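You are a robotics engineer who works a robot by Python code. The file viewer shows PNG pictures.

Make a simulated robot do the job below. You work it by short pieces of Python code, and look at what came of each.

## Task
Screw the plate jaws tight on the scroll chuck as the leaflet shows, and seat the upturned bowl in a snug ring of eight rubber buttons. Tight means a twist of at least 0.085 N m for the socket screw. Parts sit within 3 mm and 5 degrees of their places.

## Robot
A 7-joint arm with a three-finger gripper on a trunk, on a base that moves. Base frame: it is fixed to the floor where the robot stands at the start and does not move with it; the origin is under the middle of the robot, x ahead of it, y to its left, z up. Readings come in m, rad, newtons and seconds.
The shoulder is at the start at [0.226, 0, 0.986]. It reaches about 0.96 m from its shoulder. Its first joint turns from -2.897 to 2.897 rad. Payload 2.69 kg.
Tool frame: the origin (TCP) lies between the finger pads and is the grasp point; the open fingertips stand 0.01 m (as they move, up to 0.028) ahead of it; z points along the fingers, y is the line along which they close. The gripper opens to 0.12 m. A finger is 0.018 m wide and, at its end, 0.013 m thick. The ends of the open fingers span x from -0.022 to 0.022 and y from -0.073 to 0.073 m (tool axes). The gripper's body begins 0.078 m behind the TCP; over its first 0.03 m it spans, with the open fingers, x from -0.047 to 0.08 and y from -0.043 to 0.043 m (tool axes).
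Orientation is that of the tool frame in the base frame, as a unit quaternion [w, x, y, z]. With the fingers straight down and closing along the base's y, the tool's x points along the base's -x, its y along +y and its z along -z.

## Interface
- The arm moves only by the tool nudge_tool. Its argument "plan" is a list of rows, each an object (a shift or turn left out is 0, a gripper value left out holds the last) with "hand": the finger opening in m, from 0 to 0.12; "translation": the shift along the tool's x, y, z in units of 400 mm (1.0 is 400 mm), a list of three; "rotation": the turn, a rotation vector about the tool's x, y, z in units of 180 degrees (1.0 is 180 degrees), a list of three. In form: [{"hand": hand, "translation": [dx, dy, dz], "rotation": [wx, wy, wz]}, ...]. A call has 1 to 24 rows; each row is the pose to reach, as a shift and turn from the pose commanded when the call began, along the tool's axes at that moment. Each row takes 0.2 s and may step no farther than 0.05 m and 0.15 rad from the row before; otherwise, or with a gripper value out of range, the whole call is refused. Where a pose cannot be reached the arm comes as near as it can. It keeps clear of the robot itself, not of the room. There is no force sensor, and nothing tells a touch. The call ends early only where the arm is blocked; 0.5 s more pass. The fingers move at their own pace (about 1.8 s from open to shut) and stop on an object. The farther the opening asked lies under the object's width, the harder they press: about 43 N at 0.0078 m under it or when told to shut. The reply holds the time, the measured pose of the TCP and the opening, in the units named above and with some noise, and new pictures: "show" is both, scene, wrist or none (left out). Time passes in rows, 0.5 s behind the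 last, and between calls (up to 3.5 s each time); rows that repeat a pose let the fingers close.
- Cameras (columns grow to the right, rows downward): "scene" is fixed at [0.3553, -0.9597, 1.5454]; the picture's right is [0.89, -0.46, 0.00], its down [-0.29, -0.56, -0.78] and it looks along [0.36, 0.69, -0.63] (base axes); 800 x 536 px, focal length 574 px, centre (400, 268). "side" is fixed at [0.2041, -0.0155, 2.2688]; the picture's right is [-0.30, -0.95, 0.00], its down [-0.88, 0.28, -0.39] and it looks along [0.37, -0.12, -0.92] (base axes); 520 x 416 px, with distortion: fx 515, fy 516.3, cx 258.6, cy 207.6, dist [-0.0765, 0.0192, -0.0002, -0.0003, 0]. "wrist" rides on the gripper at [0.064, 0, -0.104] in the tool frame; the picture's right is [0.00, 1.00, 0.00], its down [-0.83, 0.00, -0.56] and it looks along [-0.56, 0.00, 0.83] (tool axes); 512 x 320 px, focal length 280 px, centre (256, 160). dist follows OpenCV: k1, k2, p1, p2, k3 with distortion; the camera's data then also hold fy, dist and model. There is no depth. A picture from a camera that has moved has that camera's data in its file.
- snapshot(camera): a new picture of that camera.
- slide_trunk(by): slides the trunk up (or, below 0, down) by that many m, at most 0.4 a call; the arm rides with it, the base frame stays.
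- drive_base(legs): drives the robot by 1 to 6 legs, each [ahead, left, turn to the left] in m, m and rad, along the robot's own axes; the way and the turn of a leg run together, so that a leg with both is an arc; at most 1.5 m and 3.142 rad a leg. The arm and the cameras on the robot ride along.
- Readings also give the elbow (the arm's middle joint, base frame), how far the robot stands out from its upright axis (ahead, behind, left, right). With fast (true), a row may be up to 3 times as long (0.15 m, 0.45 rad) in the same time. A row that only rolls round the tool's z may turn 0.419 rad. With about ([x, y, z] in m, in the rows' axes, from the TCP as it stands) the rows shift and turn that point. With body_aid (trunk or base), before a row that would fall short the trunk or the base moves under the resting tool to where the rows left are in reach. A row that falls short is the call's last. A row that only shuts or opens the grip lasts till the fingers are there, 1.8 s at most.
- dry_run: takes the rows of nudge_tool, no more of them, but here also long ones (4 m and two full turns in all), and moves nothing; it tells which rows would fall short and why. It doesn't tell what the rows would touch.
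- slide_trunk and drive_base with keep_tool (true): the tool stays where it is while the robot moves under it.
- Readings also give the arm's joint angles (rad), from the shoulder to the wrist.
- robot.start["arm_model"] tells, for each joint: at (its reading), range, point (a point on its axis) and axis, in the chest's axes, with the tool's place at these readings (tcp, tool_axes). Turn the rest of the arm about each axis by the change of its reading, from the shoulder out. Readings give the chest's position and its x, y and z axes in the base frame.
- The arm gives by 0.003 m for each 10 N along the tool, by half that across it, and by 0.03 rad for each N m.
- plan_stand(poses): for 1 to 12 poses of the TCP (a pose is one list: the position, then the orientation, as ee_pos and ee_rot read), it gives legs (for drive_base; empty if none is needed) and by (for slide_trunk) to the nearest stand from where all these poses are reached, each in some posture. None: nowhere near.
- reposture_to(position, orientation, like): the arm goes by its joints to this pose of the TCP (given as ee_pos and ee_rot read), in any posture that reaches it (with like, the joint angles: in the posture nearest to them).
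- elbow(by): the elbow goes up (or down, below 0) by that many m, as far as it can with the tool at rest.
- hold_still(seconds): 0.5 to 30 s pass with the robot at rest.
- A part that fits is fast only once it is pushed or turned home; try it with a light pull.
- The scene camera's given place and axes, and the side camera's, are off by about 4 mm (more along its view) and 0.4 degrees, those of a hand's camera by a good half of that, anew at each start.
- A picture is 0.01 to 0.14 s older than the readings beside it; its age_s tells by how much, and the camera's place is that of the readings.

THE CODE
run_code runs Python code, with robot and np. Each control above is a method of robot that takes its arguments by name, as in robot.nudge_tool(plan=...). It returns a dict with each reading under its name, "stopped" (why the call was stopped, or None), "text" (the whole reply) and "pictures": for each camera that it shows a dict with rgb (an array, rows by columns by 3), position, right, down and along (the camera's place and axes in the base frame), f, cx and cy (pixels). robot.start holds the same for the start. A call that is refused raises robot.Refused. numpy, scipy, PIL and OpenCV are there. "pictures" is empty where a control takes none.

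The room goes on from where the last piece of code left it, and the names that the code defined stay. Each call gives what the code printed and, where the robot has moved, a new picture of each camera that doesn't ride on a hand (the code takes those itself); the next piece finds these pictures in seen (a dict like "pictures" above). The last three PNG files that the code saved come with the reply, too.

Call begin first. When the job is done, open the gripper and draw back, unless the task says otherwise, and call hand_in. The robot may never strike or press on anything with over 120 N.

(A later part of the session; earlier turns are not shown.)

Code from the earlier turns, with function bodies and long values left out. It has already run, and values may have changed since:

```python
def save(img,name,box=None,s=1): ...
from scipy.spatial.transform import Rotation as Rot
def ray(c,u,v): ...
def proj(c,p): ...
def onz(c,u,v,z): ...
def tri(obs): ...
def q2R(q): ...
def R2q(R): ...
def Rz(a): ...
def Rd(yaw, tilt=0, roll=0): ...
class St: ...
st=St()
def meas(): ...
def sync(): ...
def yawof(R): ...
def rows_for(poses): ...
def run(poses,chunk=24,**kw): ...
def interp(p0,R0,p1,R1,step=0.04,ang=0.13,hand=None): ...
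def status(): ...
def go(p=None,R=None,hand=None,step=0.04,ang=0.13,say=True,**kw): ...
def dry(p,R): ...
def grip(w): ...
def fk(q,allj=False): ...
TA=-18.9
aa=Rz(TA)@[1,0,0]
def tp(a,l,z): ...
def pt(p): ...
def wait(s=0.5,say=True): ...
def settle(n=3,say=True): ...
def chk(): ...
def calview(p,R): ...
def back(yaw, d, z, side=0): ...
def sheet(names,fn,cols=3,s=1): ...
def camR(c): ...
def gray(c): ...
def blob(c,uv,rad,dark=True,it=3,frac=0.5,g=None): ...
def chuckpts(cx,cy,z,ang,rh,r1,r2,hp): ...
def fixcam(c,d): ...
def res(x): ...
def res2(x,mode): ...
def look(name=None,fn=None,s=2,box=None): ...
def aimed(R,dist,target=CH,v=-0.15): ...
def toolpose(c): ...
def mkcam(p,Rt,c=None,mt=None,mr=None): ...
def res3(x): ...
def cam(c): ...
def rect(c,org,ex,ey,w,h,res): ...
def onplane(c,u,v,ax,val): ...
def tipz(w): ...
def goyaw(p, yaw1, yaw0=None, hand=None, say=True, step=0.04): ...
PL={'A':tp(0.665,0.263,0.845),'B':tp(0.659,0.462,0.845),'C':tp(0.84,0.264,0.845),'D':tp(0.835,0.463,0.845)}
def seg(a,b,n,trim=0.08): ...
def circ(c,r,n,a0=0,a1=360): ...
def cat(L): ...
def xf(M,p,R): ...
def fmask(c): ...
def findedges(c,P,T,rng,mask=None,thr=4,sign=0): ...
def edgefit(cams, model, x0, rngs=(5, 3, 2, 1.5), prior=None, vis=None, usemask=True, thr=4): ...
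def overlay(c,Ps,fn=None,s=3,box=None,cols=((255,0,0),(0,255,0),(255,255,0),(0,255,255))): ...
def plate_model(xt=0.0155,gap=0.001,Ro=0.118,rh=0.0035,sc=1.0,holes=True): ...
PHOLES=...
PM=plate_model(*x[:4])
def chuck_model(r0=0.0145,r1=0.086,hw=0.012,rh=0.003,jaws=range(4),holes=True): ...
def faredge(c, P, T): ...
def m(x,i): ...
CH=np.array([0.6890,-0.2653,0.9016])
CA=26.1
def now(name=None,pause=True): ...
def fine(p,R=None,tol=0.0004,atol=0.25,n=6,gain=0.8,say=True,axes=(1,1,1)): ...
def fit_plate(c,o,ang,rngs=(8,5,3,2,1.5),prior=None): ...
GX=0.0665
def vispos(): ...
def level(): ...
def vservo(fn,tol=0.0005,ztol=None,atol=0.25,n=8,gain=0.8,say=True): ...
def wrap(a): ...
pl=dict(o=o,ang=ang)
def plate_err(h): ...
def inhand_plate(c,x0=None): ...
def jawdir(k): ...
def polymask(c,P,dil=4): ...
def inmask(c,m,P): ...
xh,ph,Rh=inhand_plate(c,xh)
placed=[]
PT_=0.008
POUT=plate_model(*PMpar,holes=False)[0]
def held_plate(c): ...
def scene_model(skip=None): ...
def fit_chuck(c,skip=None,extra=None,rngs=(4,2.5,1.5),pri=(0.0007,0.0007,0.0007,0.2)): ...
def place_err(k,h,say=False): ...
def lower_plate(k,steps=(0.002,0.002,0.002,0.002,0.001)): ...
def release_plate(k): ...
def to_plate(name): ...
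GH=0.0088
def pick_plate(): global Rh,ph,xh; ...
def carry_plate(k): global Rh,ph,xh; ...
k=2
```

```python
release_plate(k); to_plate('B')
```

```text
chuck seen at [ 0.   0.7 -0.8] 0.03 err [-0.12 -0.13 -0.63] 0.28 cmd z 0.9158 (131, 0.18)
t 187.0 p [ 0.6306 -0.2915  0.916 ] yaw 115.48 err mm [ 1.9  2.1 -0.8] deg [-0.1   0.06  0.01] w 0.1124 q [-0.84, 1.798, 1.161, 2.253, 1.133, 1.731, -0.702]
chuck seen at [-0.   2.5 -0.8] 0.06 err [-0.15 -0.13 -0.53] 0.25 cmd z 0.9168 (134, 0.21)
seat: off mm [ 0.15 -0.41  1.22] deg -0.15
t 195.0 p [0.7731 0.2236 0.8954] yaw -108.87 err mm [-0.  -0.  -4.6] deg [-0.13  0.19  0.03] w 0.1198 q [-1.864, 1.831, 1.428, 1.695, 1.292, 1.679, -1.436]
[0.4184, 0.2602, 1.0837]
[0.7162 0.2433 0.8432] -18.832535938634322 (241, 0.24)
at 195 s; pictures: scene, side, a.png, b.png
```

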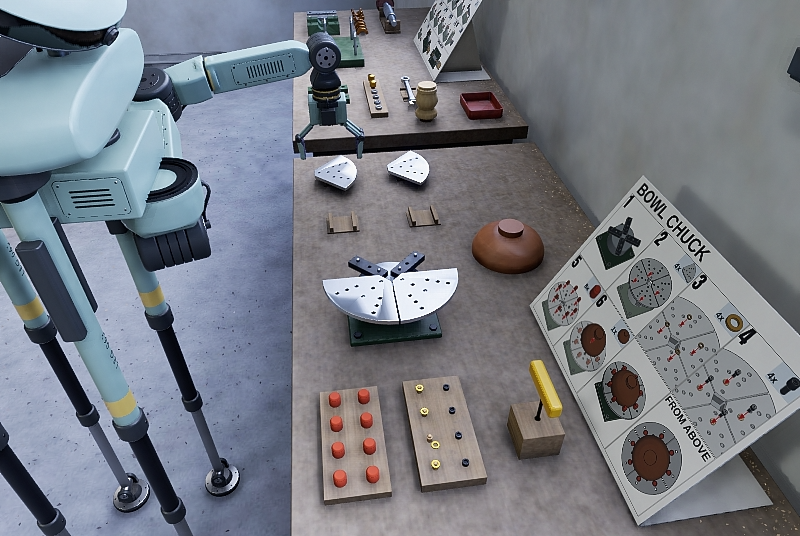

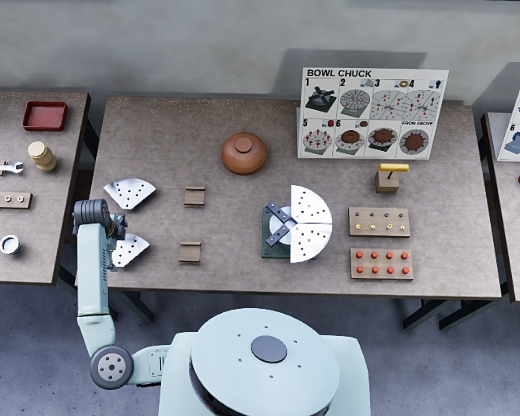

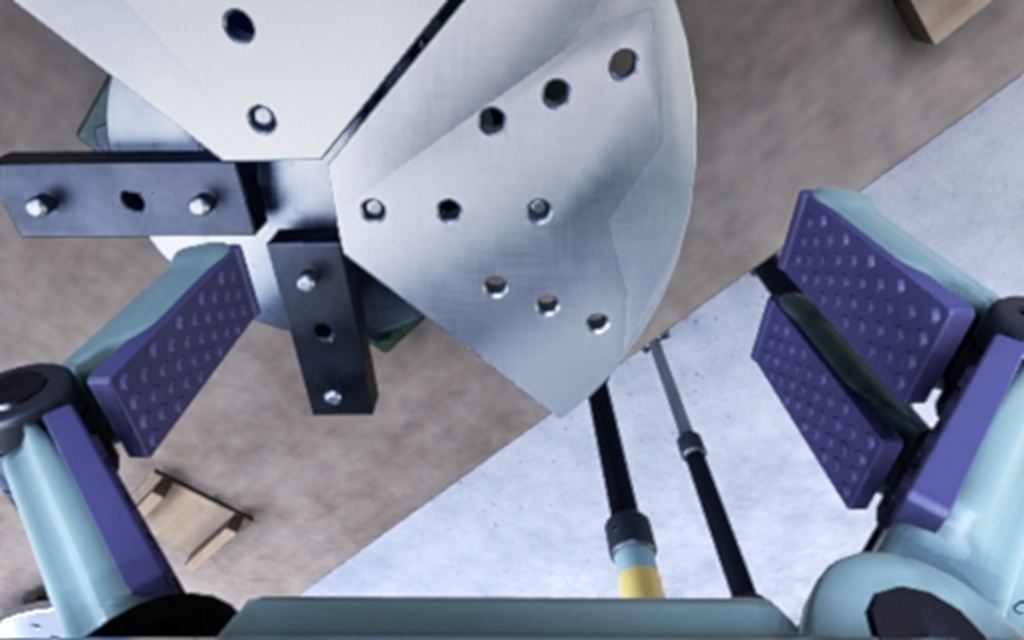

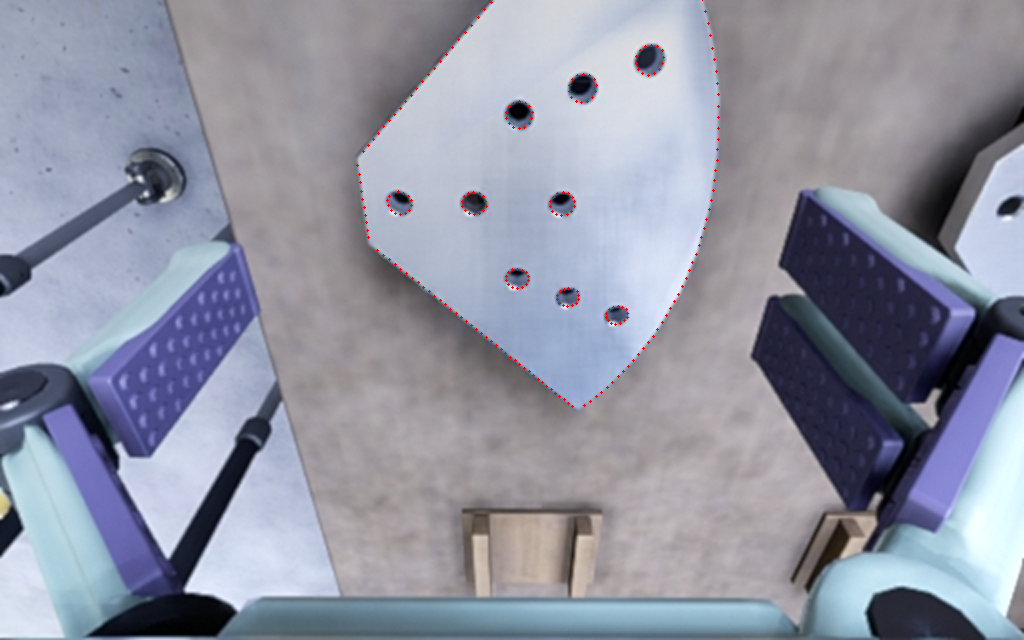

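```python
GH=0.0092
k=1
if pick_plate(): carry_plate(k)
```

```text
servo 1 left mm [ 0.06  0.28 -0.35] deg 0.06 (249, 0.33)
servo 3 left mm [ 0.04 -0.47 -0.27] deg 0.07 (251, 0.33)
t 199.4 p [0.7808 0.2219 0.8533] yaw -108.87 err mm [-0.3  0.2 -0.3] deg [-0.13  0.19  0.03] w 0.1057 q [-1.85, 1.772, 1.482, 1.716, 1.356, 1.632, -1.452]
t 200.4 p [0.7806 0.2219 0.8534] yaw -108.87 err mm [-0.5  0.2 -0.2] deg [-0.11  0.35  0.03] w 0.1027 q [-1.85, 1.773, 1.484, 1.716, 1.354, 1.634, -1.452]
t 201.6 p [0.7797 0.2219 0.8821] yaw -108.96 err mm [-1.4  0.2 -1.5] deg [-0.13  0.19 -0.06] w 0.1027 q [-1.845, 1.812, 1.442, 1.688, 1.312, 1.67, -1.442]
in hand: centre mm [-0.35  0.45  9.63] deg [ 0.04 -0.09  0.11] (228, 0.31)
t 210.1 p [ 0.6586 -0.207   0.9741] yaw 26.01 err mm [-1.1 -1.4 -0.9] deg [ 0.09  0.14 -0.08] w 0.1027 q [-1.141, 1.873, 1.025, 2.217, 0.99, 1.791, 1.129]
t 211.3 p [ 0.6601 -0.2058  0.9387] yaw 26.24 err mm [ 0.4 -0.2  0.7] deg [0.09 0.14 0.14] w 0.1027 q [-1.157, 1.841, 1.094, 2.271, 1.052, 1.738, 1.129]
in hand: centre mm [-0.41  0.1   9.48] deg [-0.35 -0.07 -0.16] (243, 0.23)
chuck seen at [ 0.3  0.8 -0.7] -0.11 err [-0.32  0.77 -9.74] -0.35 cmd z 0.9380 (204, 0.21)
chuck seen at [1.3 0.4 0.5] -0.04 err [ 0.58 -0.72  1.58] -0.34 cmd z 0.9283 (187, 0.26)
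chuck seen at [ 1.4  0.7 -0.6] -0.10 err [0.35 0.74 0.21] 0.20 cmd z 0.9295 (192, 0.26)
chuck seen at [ 0.3  0.8 -0.8] -0.12 err [-0.21  0.01 -0.24] 0.17 cmd z 0.9297 (193, 0.29)
servo 3 left mm [-0.21  0.01 -0.24] deg 0.17 (193, 0.29)
at 214 s; pictures: scene, side, a.png
```

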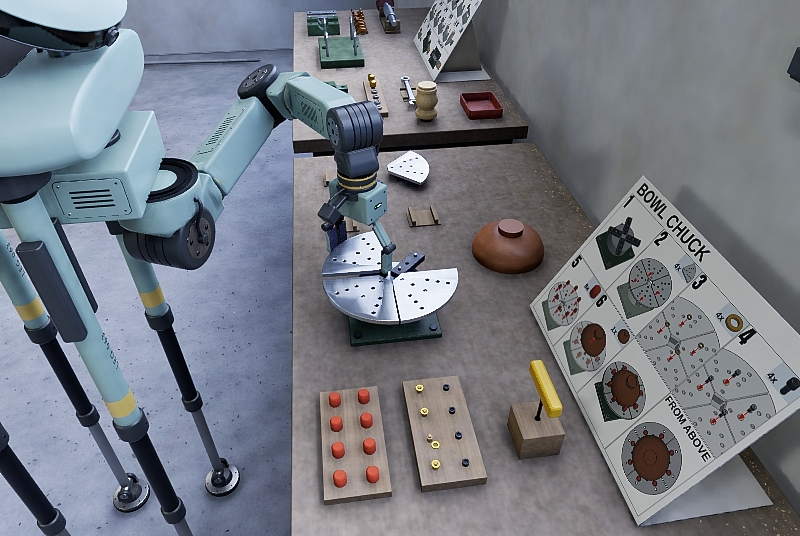

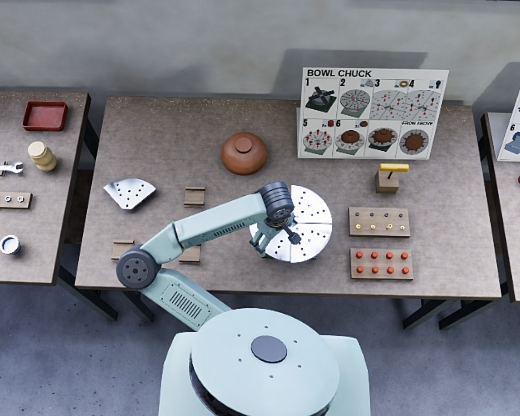

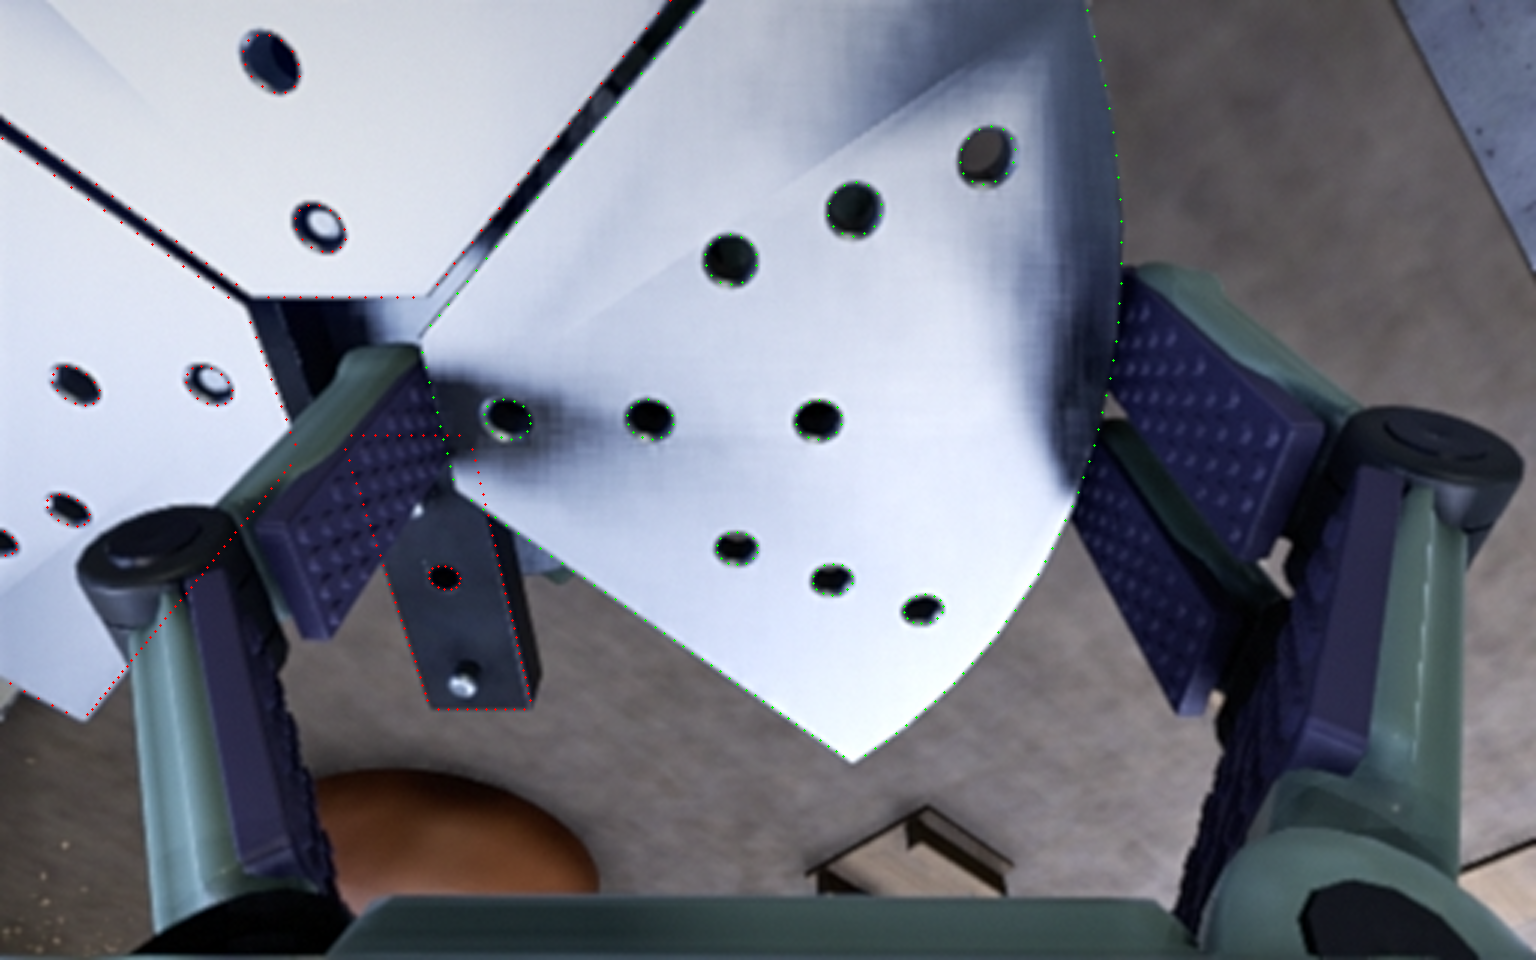

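```python
e=lower_plate(k,(0.0025,0.002,0.002,0.002,0.002,0.001))
if e[2]>-0.0016:
    release_plate(k); to_plate('D')
```

```text
chuck seen at [ 0.3  0.8 -0.8] -0.12 err [ -0.16  -0.   -10.77] 0.17 cmd z 0.9297 (195, 0.27)
chuck seen at [ 0.7  0.3 -0.4] -0.17 err [-0.59  0.07 -8.71] 0.19 cmd z 0.9272 (191, 0.27)
in hand: centre mm [-0.6  -0.02  9.44] deg [-0.71  0.13 -0.25] (243, 0.24)
chuck seen at [ 1.4 -0.4 -0.3] -0.16 err [ 0.12  1.01 -7.31] 0.15 cmd z 0.9252 (189, 0.22)
in hand: centre mm [-0.59 -0.03  9.45] deg [-0.64  0.17 -0.25] (245, 0.25)
chuck seen at [ 0.9  0.2 -0. ] -0.13 err [-0.09 -1.08 -5.68] 0.23 cmd z 0.9232 (190, 0.28)
in hand: centre mm [-0.5   0.03  9.43] deg [-0.56  0.12 -0.16] (245, 0.23)
chuck seen at [ 0.8 -0.6 -0.3] -0.07 err [ 0.77  0.   -3.3 ] 0.18 cmd z 0.9212 (190, 0.24)
in hand: centre mm [-0.36  0.11  9.36] deg [-0.4   0.03 -0.09] (242, 0.23)
chuck seen at [ 0.5  1.3 -1.3] 0.03 err [ 0.63 -0.12 -1.6 ] 0.29 cmd z 0.9192 (189, 0.24)
in hand: centre mm [-0.37  0.11  9.37] deg [-0.38  0.04 -0.09] (242, 0.23)
chuck seen at [ 1.5  0.6 -1.3] -0.07 err [ 0.32  0.03 -0.95] 0.24 cmd z 0.9182 (184, 0.23)
in hand: centre mm [-0.37  0.11  9.36] deg [-0.38  0.05 -0.1 ] (244, 0.25)
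chuck seen at [ 1.1  0.3 -1.2] -0.09 err [ 0.17  0.13 -0.61] 0.27 cmd z 0.9167 (185, 0.26)
t 218.3 p [ 0.6607 -0.2061  0.9182] yaw 25.65 err mm [ 0.3 -1.3  0.5] deg [-0.22 -0.05  0.1 ] w 0.1123 q [-1.161, 1.81, 1.136, 2.302, 1.1, 1.714, 1.133]
chuck seen at [ 0.6  0.3 -0.3] -0.08 err [ 0.25  0.27 -0.47] 0.23 cmd z 0.9177 (170, 0.18)
seat: off mm [-0.05 -0.45  0.16] deg -0.10
t 229.3 p [0.9417 0.1689 0.9012] yaw -108.71 err mm [1.7 1.3 1.2] deg [0.25 0.04 0.19] w 0.12 q [-1.333, 1.911, 1.665, 1.143, 1.229, 1.63, -1.379]
[0.5792, 0.1847, 1.1016]
[0.8865 0.1849 0.8442] -18.953511654600277 (241, 0.18)
at 230 s; pictures: scene, side, a.png, b.png
```

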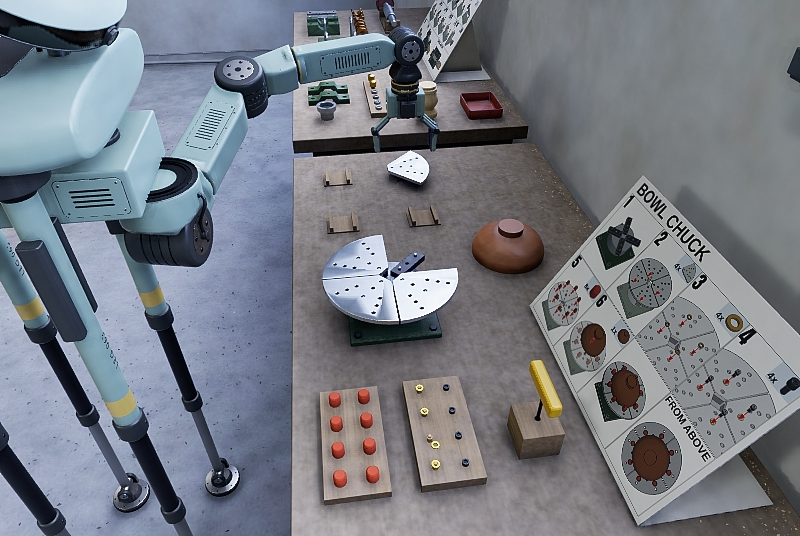

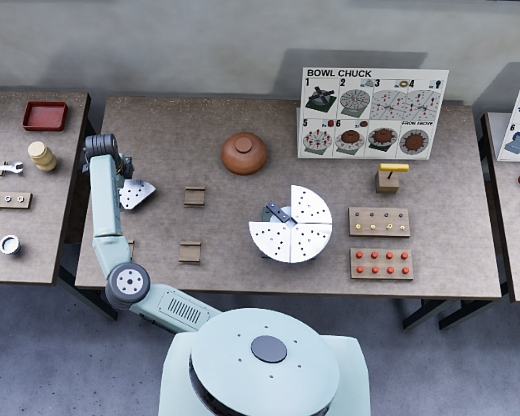

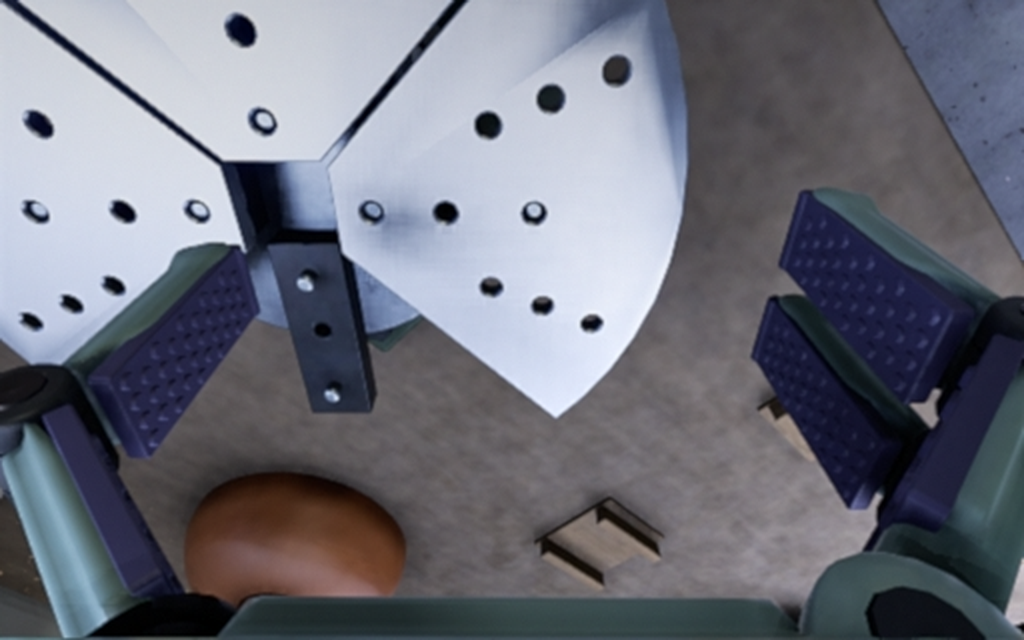

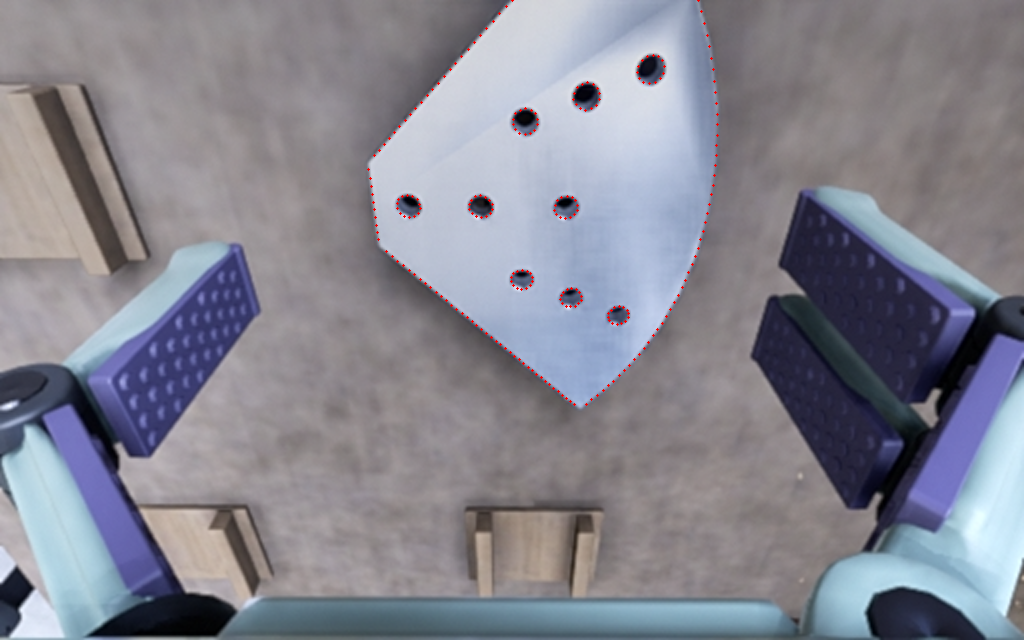

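```python
k=0
if pick_plate(): carry_plate(k)
```

```text
servo 1 left mm [ 0.36 -0.09 -1.  ] deg -0.18 (245, 0.26)
servo 2 left mm [-0.05 -0.1   0.27] deg 0.14 (248, 0.28)
t 233.5 p [0.9506 0.1643 0.8517] yaw -109.12 err mm [ 0.6  1.4 -0.5] deg [ 0.09  0.07 -0.06] w 0.1059 q [-1.321, 1.848, 1.703, 1.166, 1.264, 1.564, -1.395]
t 234.6 p [0.9505 0.1644 0.8517] yaw -109.12 err mm [ 0.5  1.5 -0.5] deg [ 0.12  0.23 -0.06] w 0.1029 q [-1.319, 1.848, 1.705, 1.162, 1.264, 1.566, -1.393]
t 235.9 p [0.9508 0.1635 0.8805] yaw -109.12 err mm [ 0.8  0.6 -1.7] deg [ 0.09  0.07 -0.06] w 0.1029 q [-1.311, 1.881, 1.684, 1.133, 1.241, 1.606, -1.379]
in hand: centre mm [0.1  0.42 9.15] deg [ 0.14 -0.08 -0.13] (230, 0.22)
t 246.6 p [ 0.7487 -0.236   0.9742] yaw -63.85 err mm [-0.   0.  -0.8] deg [ 0.1  -0.06  0.05] w 0.1029 q [-0.969, 1.822, 1.133, 1.936, 1.162, 1.873, 2.836]
t 247.7 p [ 0.7501 -0.238   0.9369] yaw -63.60 err mm [ 1.4 -2.  -1.1] deg [0.  0.  0.3] w 0.1029 q [-0.979, 1.77, 1.189, 1.991, 1.222, 1.827, 2.824]
in hand: centre mm [-0.09  0.27  9.07] deg [-0.68  0.12 -0.02] (237, 0.26)
chuck seen at [ 0.1 -1.3 -0.5] -0.46 err [-1.13  0.23 -8.73] -0.73 cmd z 0.9380 (309, 0.43)
chuck seen at [ 0.  -1.  -0.3] -0.57 err [ 1.25  0.04 -1.24] -0.44 cmd z 0.9293 (312, 0.38)
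chuck seen at [-0.7 -0.5 -1. ] -0.29 err [-0.28 -0.5   0.26] 0.51 cmd z 0.9283 (316, 0.42)
chuck seen at [ 0.3 -0.3 -1.3] -0.23 err [ 0.14  0.57 -0.04] -0.10 cmd z 0.9285 (308, 0.42)
chuck seen at [ 0.1 -0.1 -0.9] -0.25 err [-0.43 -0.3  -0.53] 0.05 cmd z 0.9285 (305, 0.33)
chuck seen at [-0.4 -0.8 -0.1] -0.17 err [-0.68 -0.48  0.29] 0.07 cmd z 0.9280 (301, 0.31)
chuck seen at [ 0.7 -0.6 -0.7] -0.34 err [0.9  0.16 0.08] -0.29 cmd z 0.9283 (315, 0.42)
chuck seen at [ 0.5 -0.2 -0.9] -0.50 err [ 0.94  0.18 -0.07] 0.19 cmd z 0.9283 (317, 0.41)
chuck seen at [ 0.1 -0.6 -0.2] -0.41 err [-0.67  0.03  1.06] 0.38 cmd z 0.9283 (303, 0.48)
chuck seen at [0.  0.6 0.5] -0.52 err [ 0.92 -0.63 -0.41] -0.41 cmd z 0.9291 (311, 0.38)
chuck seen at [ 0.   0.4 -0.6] -0.48 err [ 0.22  0.32 -0.63] 0.19 cmd z 0.9288 (315, 0.4)
servo 10 left mm [ 0.22  0.32 -0.63] deg 0.19 (315, 0.4)
at 253 s; pictures: scene, side, a.png
```

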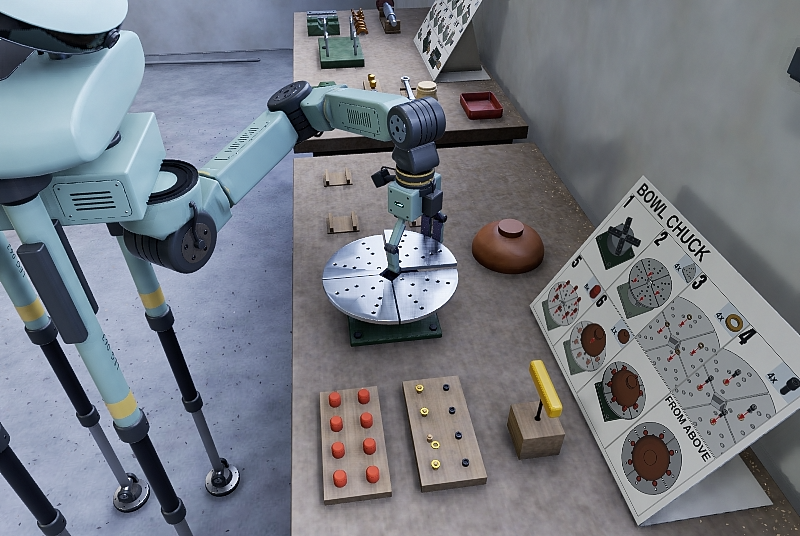

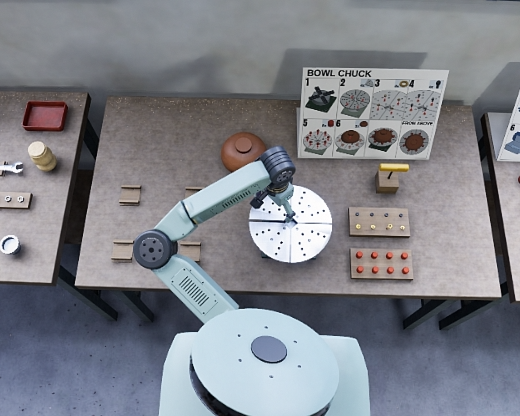

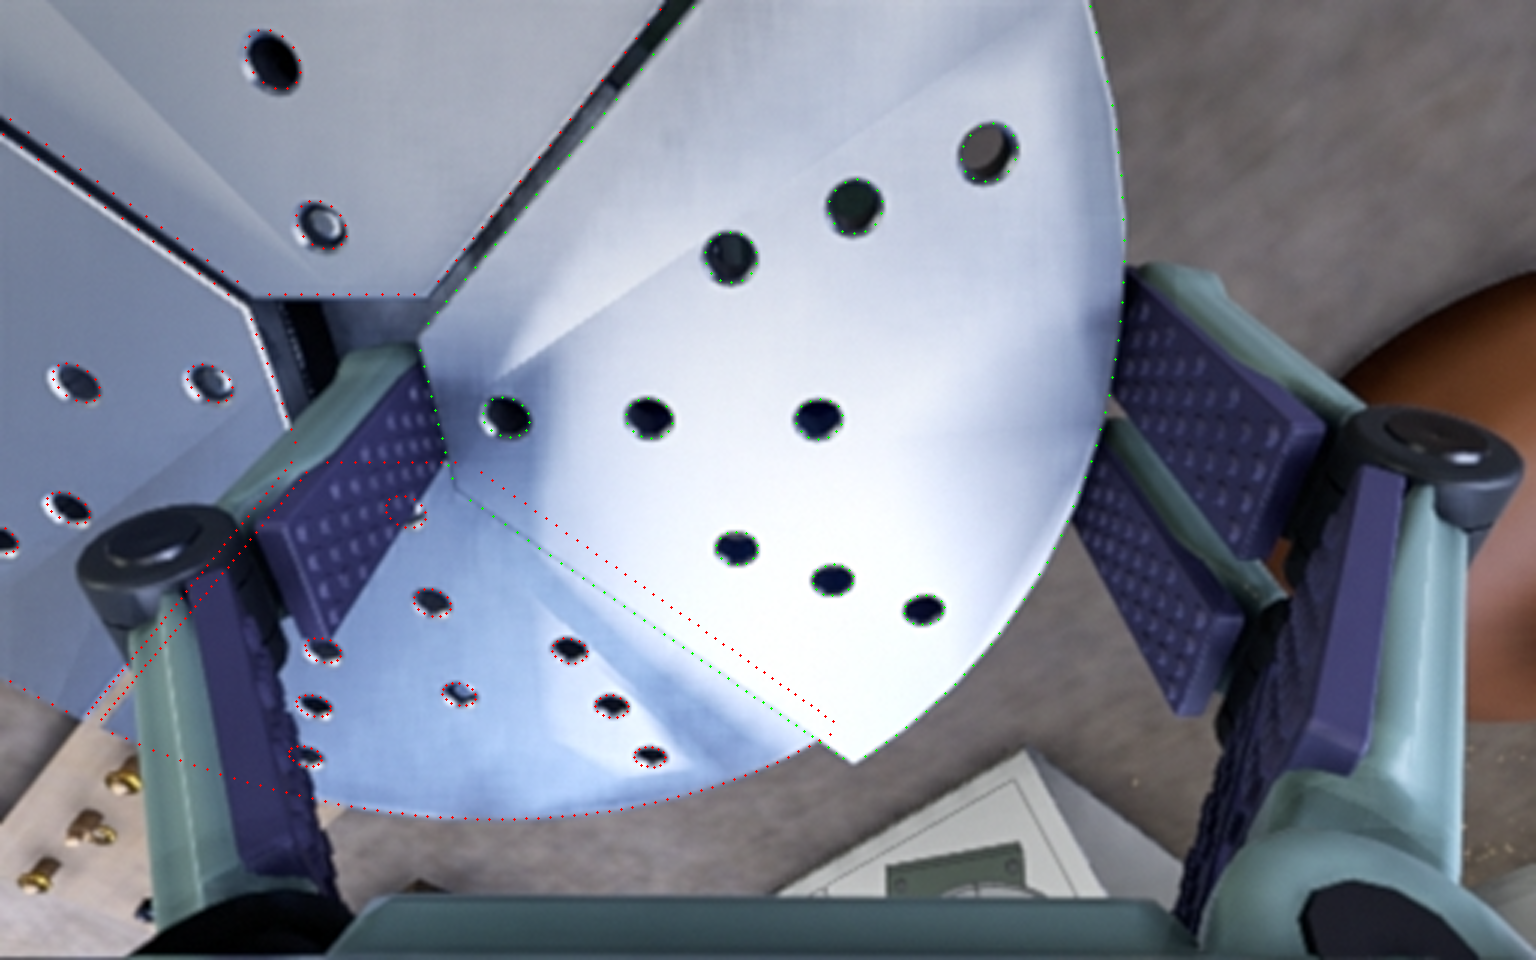

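```python
e=lower_plate(k,(0.0025,0.002,0.002,0.002,0.002,0.001))
if e[2]>-0.0016:
    release_plate(k)
```

```text
chuck seen at [-0.   0.4 -0.6] -0.51 err [  0.2    0.3  -11.09] 0.13 cmd z 0.9288 (313, 0.41)
chuck seen at [ 0.2 -0.4 -0.6] -0.24 err [ 0.14 -0.35 -9.57] 0.45 cmd z 0.9263 (311, 0.4)
in hand: centre mm [0.14 0.21 8.58] deg [-0.   -0.04 -0.04] (222, 0.22)
chuck seen at [-0.1 -0.4 -0.3] -0.20 err [ 0.02 -0.32 -6.8 ] 0.51 cmd z 0.9243 (311, 0.4)
in hand: centre mm [0.12 0.23 8.61] deg [ 0.03 -0.09  0.01] (218, 0.19)
chuck seen at [-1.  -0.2 -0.6] -0.26 err [ 0.13 -0.14 -5.25] 0.51 cmd z 0.9223 (310, 0.37)
in hand: centre mm [0.09 0.25 8.62] deg [ 0.12 -0.1   0.04] (231, 0.18)
chuck seen at [ 0.4 -0.5  0.2] -0.30 err [ 0.53 -0.58 -2.06] 0.09 cmd z 0.9203 (308, 0.39)
in hand: centre mm [0.21 0.19 8.64] deg [-0.25  0.29 -0.4 ] (230, 0.23)
chuck seen at [-0.9 -0.7  0.2] -0.22 err [ 0.55 -0.67 -1.28] 0.29 cmd z 0.9183 (305, 0.33)
in hand: centre mm [0.23 0.17 8.53] deg [-0.09  0.14 -0.26] (231, 0.22)
chuck seen at [-0.8 -0.8 -0.7] -0.21 err [ 0.53 -0.52 -0.95] 0.24 cmd z 0.9173 (305, 0.34)
in hand: centre mm [0.22 0.16 8.56] deg [-0.11  0.07 -0.19] (234, 0.22)
chuck seen at [-0.8 -0.8 -0.6] -0.18 err [ 0.52 -0.49 -0.9 ] 0.33 cmd z 0.9158 (307, 0.35)
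t 257.2 p [ 0.7493 -0.2379  0.9164] yaw -64.68 err mm [-0.6 -0.6 -0.4] deg [ 0.19 -0.12  0.01] w 0.1125 q [-0.986, 1.758, 1.223, 2.018, 1.246, 1.796, 2.84]
chuck seen at [-0.1 -0.5 -0.2] -0.36 err [ 0.58 -0.04 -0.57] 0.26 cmd z 0.9168 (287, 0.41)
seat: off mm [-0.68  0.58  1.1 ] deg -0.30
at 260 s; pictures: scene, side, a.png
```

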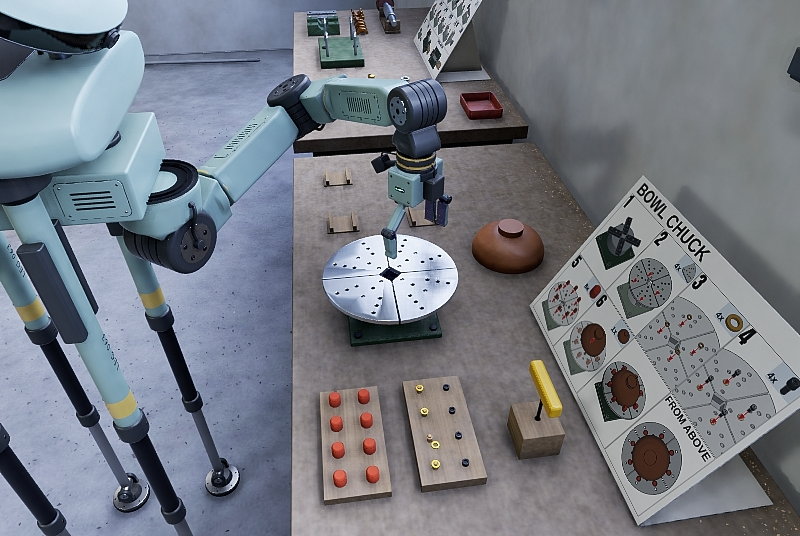

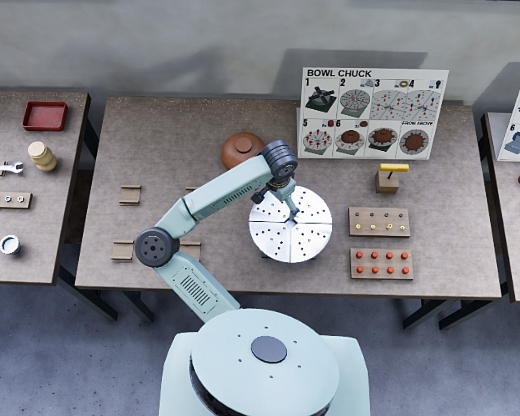

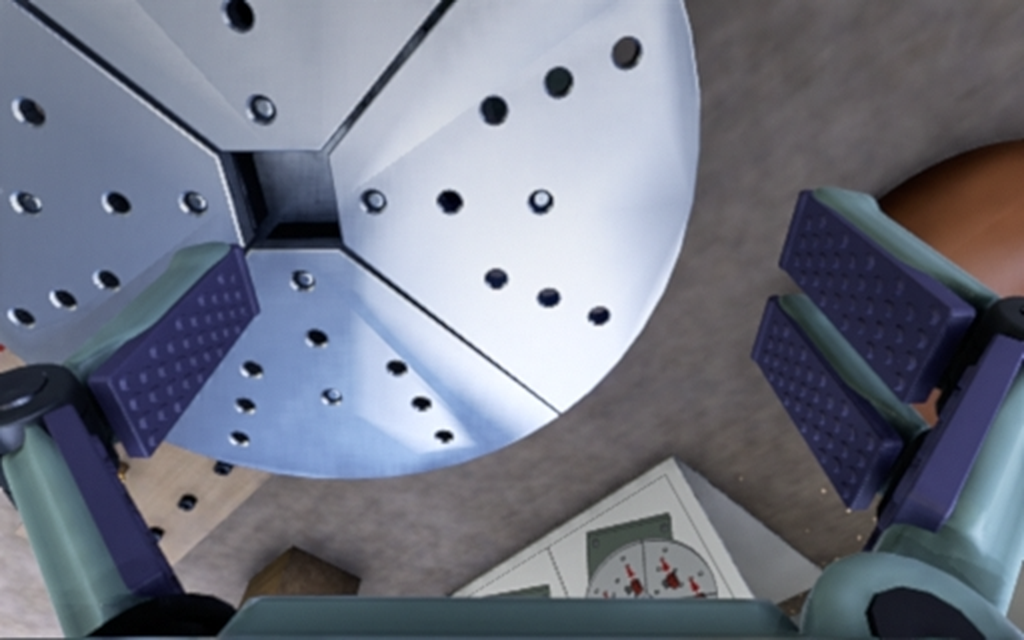

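```python
cs=[]
for y in (TA,TA+90,TA+180,TA+270):
    goyaw(back(y,0.035,0.975),y,say=False); cs.append(now())
def m(x,i):
    d=np.zeros(4) if i==0 else x[16+4*(i-1):20+4*(i-1)]
    L=[xf(PM,x[4*j:4*j+3],Rz(90*j+x[4*j+3])) for j in range(4)]
    return xf(cat(L),CH+[0,0,PT_]+d[:3],Rz(CA+d[3]))
x=edgefit(cs,m,np.zeros(28),rngs=(3,2,1.5),prior=[0.01,0.01,0.01,3]*4+[0.001,0.001,0.001,0.3]*3)
print(x.reshape(-1,4)*[1e3,1e3,1e3,1],edgefit.info)
XP=x[:16].reshape(4,4)-x[:16].reshape(4,4).mean(0); print(XP*[1e3,1e3,1e3,1])
sheet([overlay(c,[m(x,i)[0]],None,2,(76,0,436,260)) for i,c in enumerate(cs)],'a.png',2)
```

```text
[[-1.0651 -0.3394  0.7846 -0.6177]
 [-0.5656 -1.3132  0.6565 -0.4166]
 [-0.1339 -0.8776  0.8579 -0.3971]
 [-0.832  -0.1037  0.8442  0.1279]
 [ 0.3433  1.1221  0.3547  0.0644]
 [-0.1139  1.7702 -0.1854 -0.028 ]
 [-0.1727  1.6809 -0.9381 -0.0034]] (3629, 0.28)
[[-0.4159  0.3191 -0.0012 -0.2918]
 [ 0.0835 -0.6547 -0.1293 -0.0907]
 [ 0.5152 -0.2191  0.0721 -0.0713]
 [-0.1828  0.5548  0.0584  0.4538]]
at 272 s; pictures: scene, side, a.png
```

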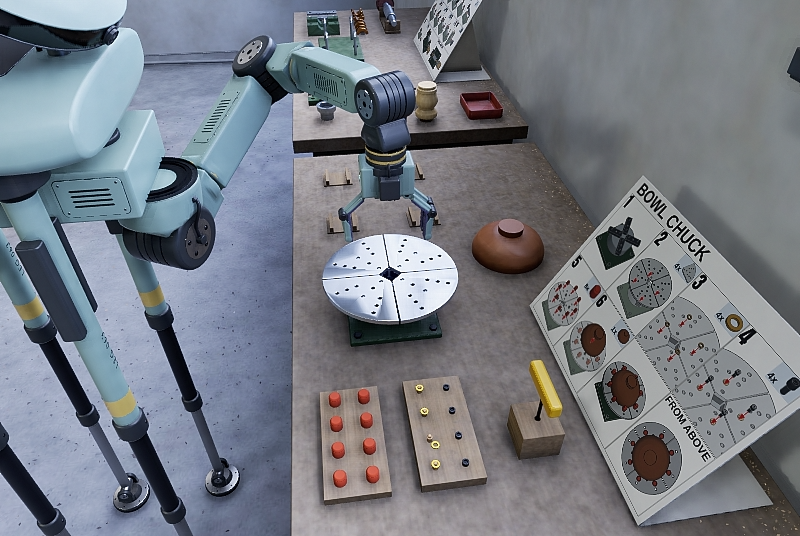

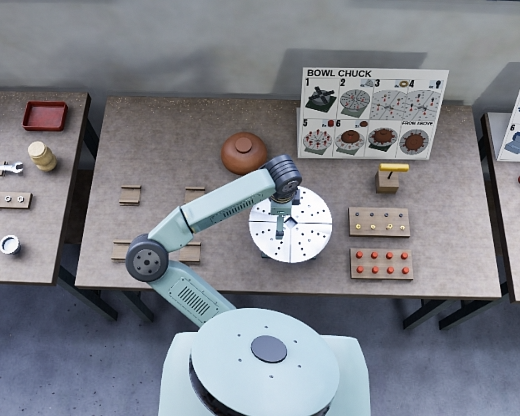

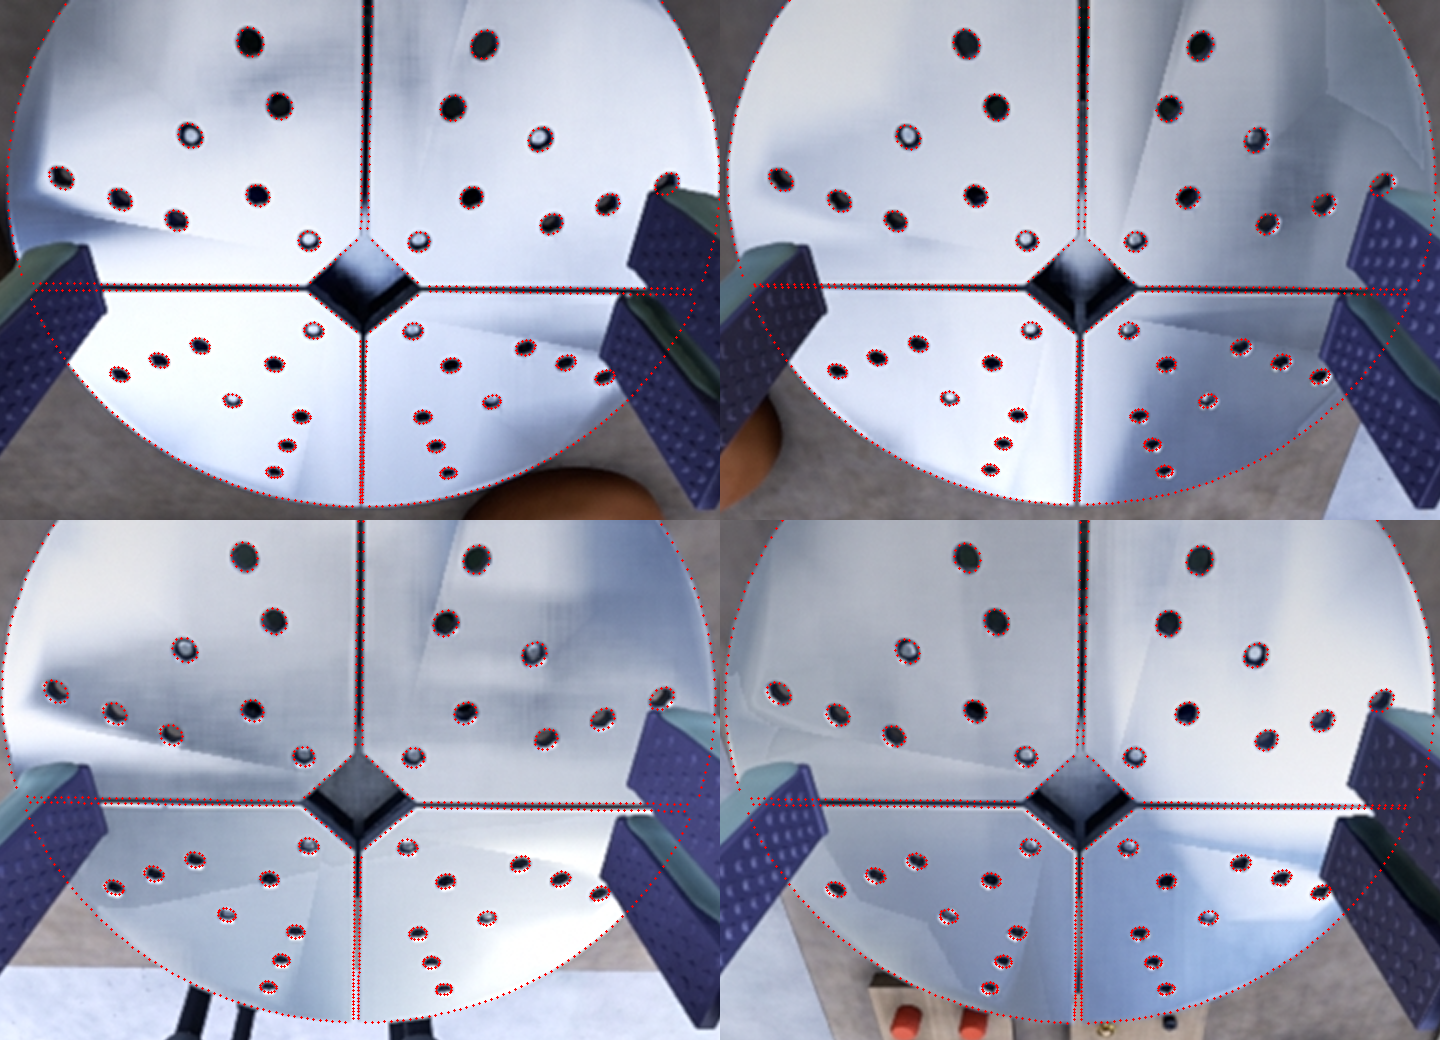

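```python
DISC=cat([xf(PM,Rz(0)@XP[j,:3]*[1,1,0],Rz(CA+90*j+XP[j,3])) for j in range(4)])   # in base axes, about the disc centre
DH=np.array([(PHOLES@Rz(CA+90*j+XP[j,3]).T+XP[j,:3]*[1,1,0]) for j in range(4)])
DC=CH+[-0.0006,0.0005,PT_+0.0005]; DA=-0.32
go([*st.p[:2],0.99],hand=0.09,say=False)
WB=tp(0.745,-0.305,0.845); wv=[]
for y in (TA+270,TA+180,TA+90,TA):
    R=Rd(y); p=WB+R[:,0]*0.0; 
    if not wv: goyaw([*p[:2],0.99],y,say=False)
    goyaw([*p[:2],0.89],y); wv.append(now())
sheet([c['rgb'][20:260,76:436] for c in wv],'a.png',2,2.1)
```

```text
t 275.2 p [ 0.6104 -0.5307  0.9688] yaw -109.28 err mm [ 4.4 -0.8 78.8] deg [-0.04  0.25 -0.38] w 0.09 q [-0.155, 2.157, 1.552, 1.599, 0.981, 1.569, -3.016]
t 278.6 p [ 0.6091 -0.5326  0.968 ] yaw 160.42 err mm [ 3.1 -2.7 78. ] deg [ 0.3   0.41 -0.68] w 0.09 q [-0.113, 1.904, 1.326, 1.595, 1.213, 1.796, -1.557]
t 281.8 p [ 0.6097 -0.5316  0.9662] yaw 70.46 err mm [ 3.7 -1.7 76.2] deg [ 0.28  0.2  -0.64] w 0.09 q [-0.103, 1.861, 1.285, 1.6, 1.257, 1.838, -0.005]
t 285.1 p [ 0.6095 -0.5307  0.9693] yaw -19.23 err mm [ 3.5 -0.8 79.3] deg [ 0.08  0.45 -0.33] w 0.09 q [-0.106, 1.878, 1.295, 1.597, 1.239, 1.824, 1.571]
at 286 s; pictures: scene, side, a.png
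```

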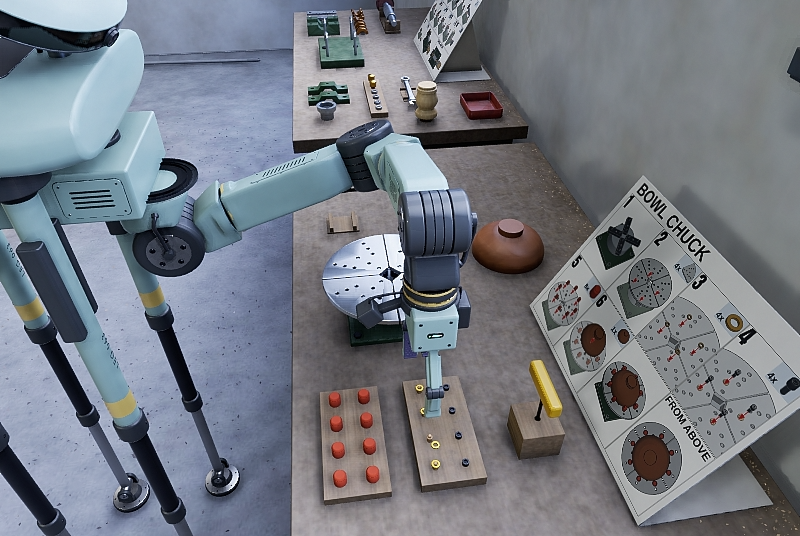

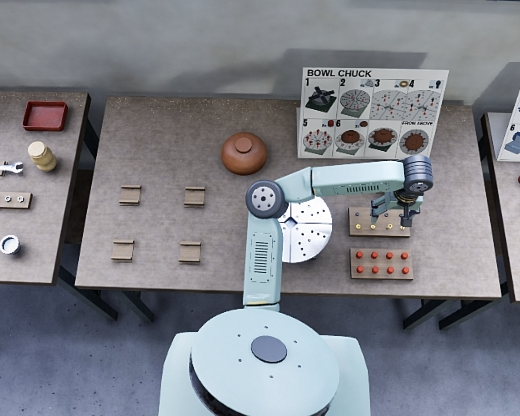

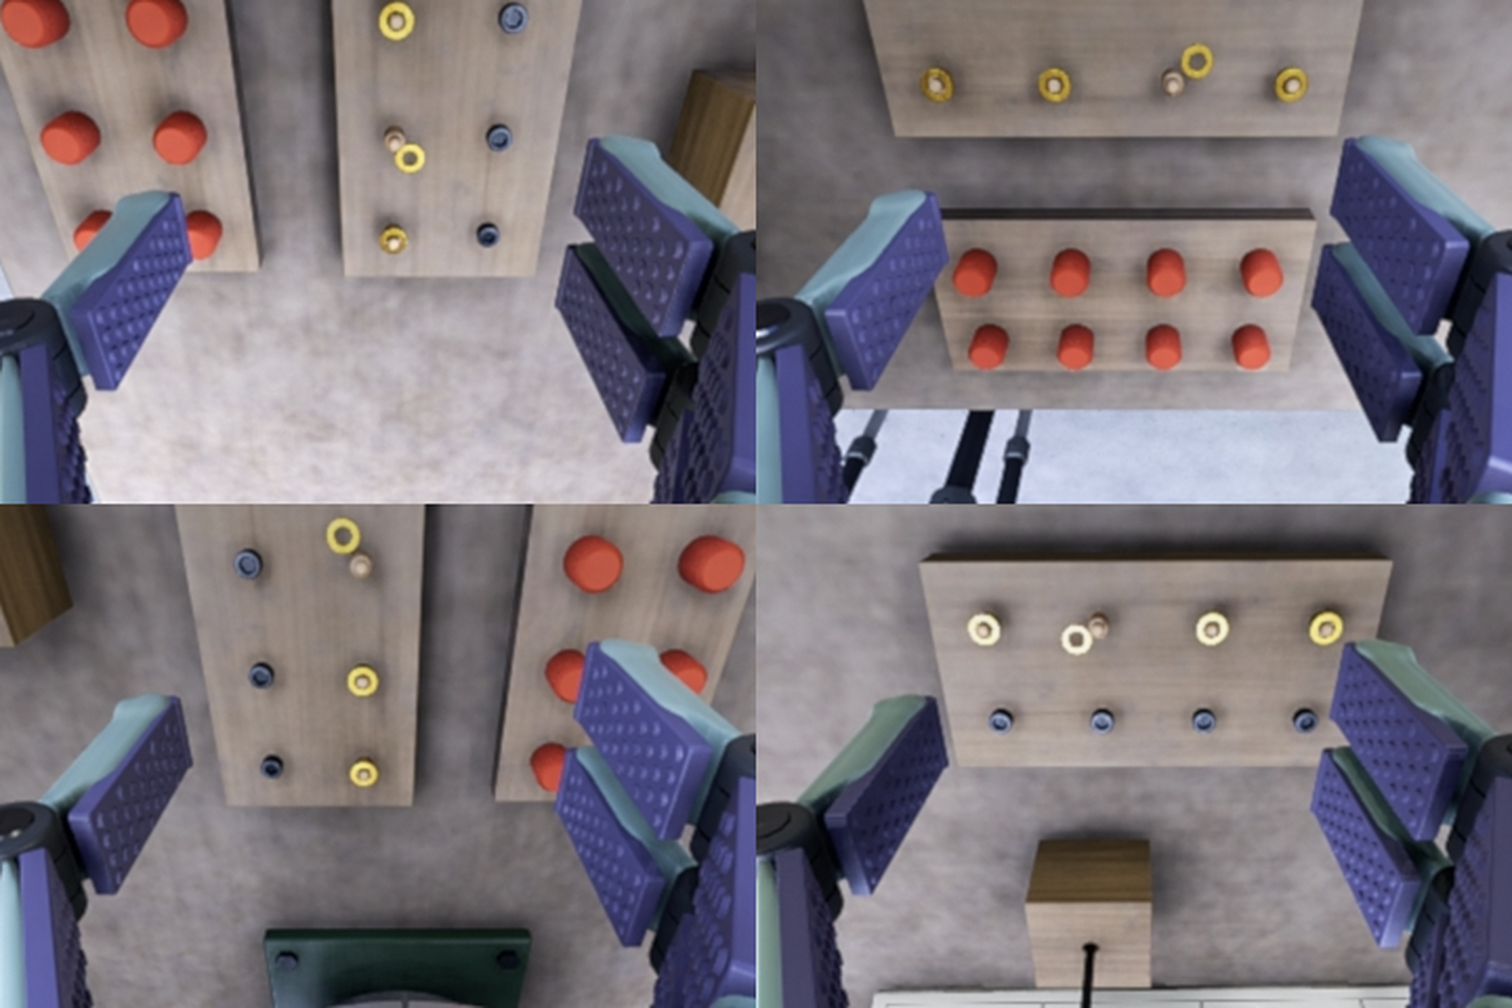

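```python
class Short(Exception): pass
def run(poses,chunk=24,**kw):
    i=0
    while i<len(poses):
        n=min(chunk,len(poses)-i)
        while n>1 and max(Rot.from_matrix(st.R.T@q[1]).magnitude() for q in poses[i:i+n])>3.05: n-=1
        part=poses[i:i+n]
        r=robot.nudge_tool(plan=rows_for(part),**kw); st.r=r
        st.p,st.R=np.array(part[-1][0]),part[-1][1]
        for q in part:
            if q[2] is not None: st.hand=q[2]
        p,R=meas(); extra=[l for l in r['text'].split('\n') if not l.startswith(('t:','ee_','gripper_w','joint','elbow','trunk','robot x','stands','chest'))]
        if extra: print('NOTE',extra)
        if r['stopped'] or any('short' in l for l in extra) or np.linalg.norm(p-st.p)>st.maxp or Rot.from_matrix(R@st.R.T).magnitude()>st.maxa:
            print('STOPPED',r['stopped']); status(); sync(); raise Short()
        i+=n
    return True
st.maxp=0.012; st.maxa=0.12
sync(); st.R=Rd(yawof(st.R))
wv=[]
for y in (TA,TA+90,TA+180):
    R=Rd(y); p=WB+R[:,0]*0.01
    goyaw([*p[:2],0.885],y); wv.append(now())
R=Rd(TA+90,-25); go(aimed(R,0.135,tp(0.73,-0.325,0.845),v=-0.1)+[0,0,0.02],R); wv.append(now()); st.yaw=TA+90
sheet([c['rgb'][0:240,76:436] for c in wv],'a.png',2,2.1)
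```

```text
t 286.7 p [ 0.5964 -0.5274  0.8821] yaw -18.87 err mm [-0.2 -0.8 -2.9] deg [0.26 0.19 0.03] w 0.09 q [-0.133, 1.772, 1.398, 1.747, 1.333, 1.703, 1.492]
t 290.0 p [ 0.6019 -0.5387  0.8837] yaw 71.20 err mm [-0.9  0.6 -1.3] deg [0.28 0.2  0.1 ] w 0.09 q [-0.122, 1.902, 1.518, 1.695, 1.229, 1.583, -0.016]
t 293.3 p [ 0.6143 -0.5344  0.8837] yaw 161.47 err mm [-1.2 -1.3 -1.3] deg [-0.08  0.24  0.37] w 0.09 q [-0.15, 1.915, 1.531, 1.698, 1.222, 1.562, -1.56]
t 296.8 p [ 0.5813 -0.5523  0.8793] yaw 71.06 err mm [-2.1 -2.  -0.6] deg [ 0.13  0.26 -0.04] w 0.09 q [0.225, 1.895, 1.682, 1.388, 1.22, 1.962, -0.016]
at 297 s; pictures: scene, side, a.png
```

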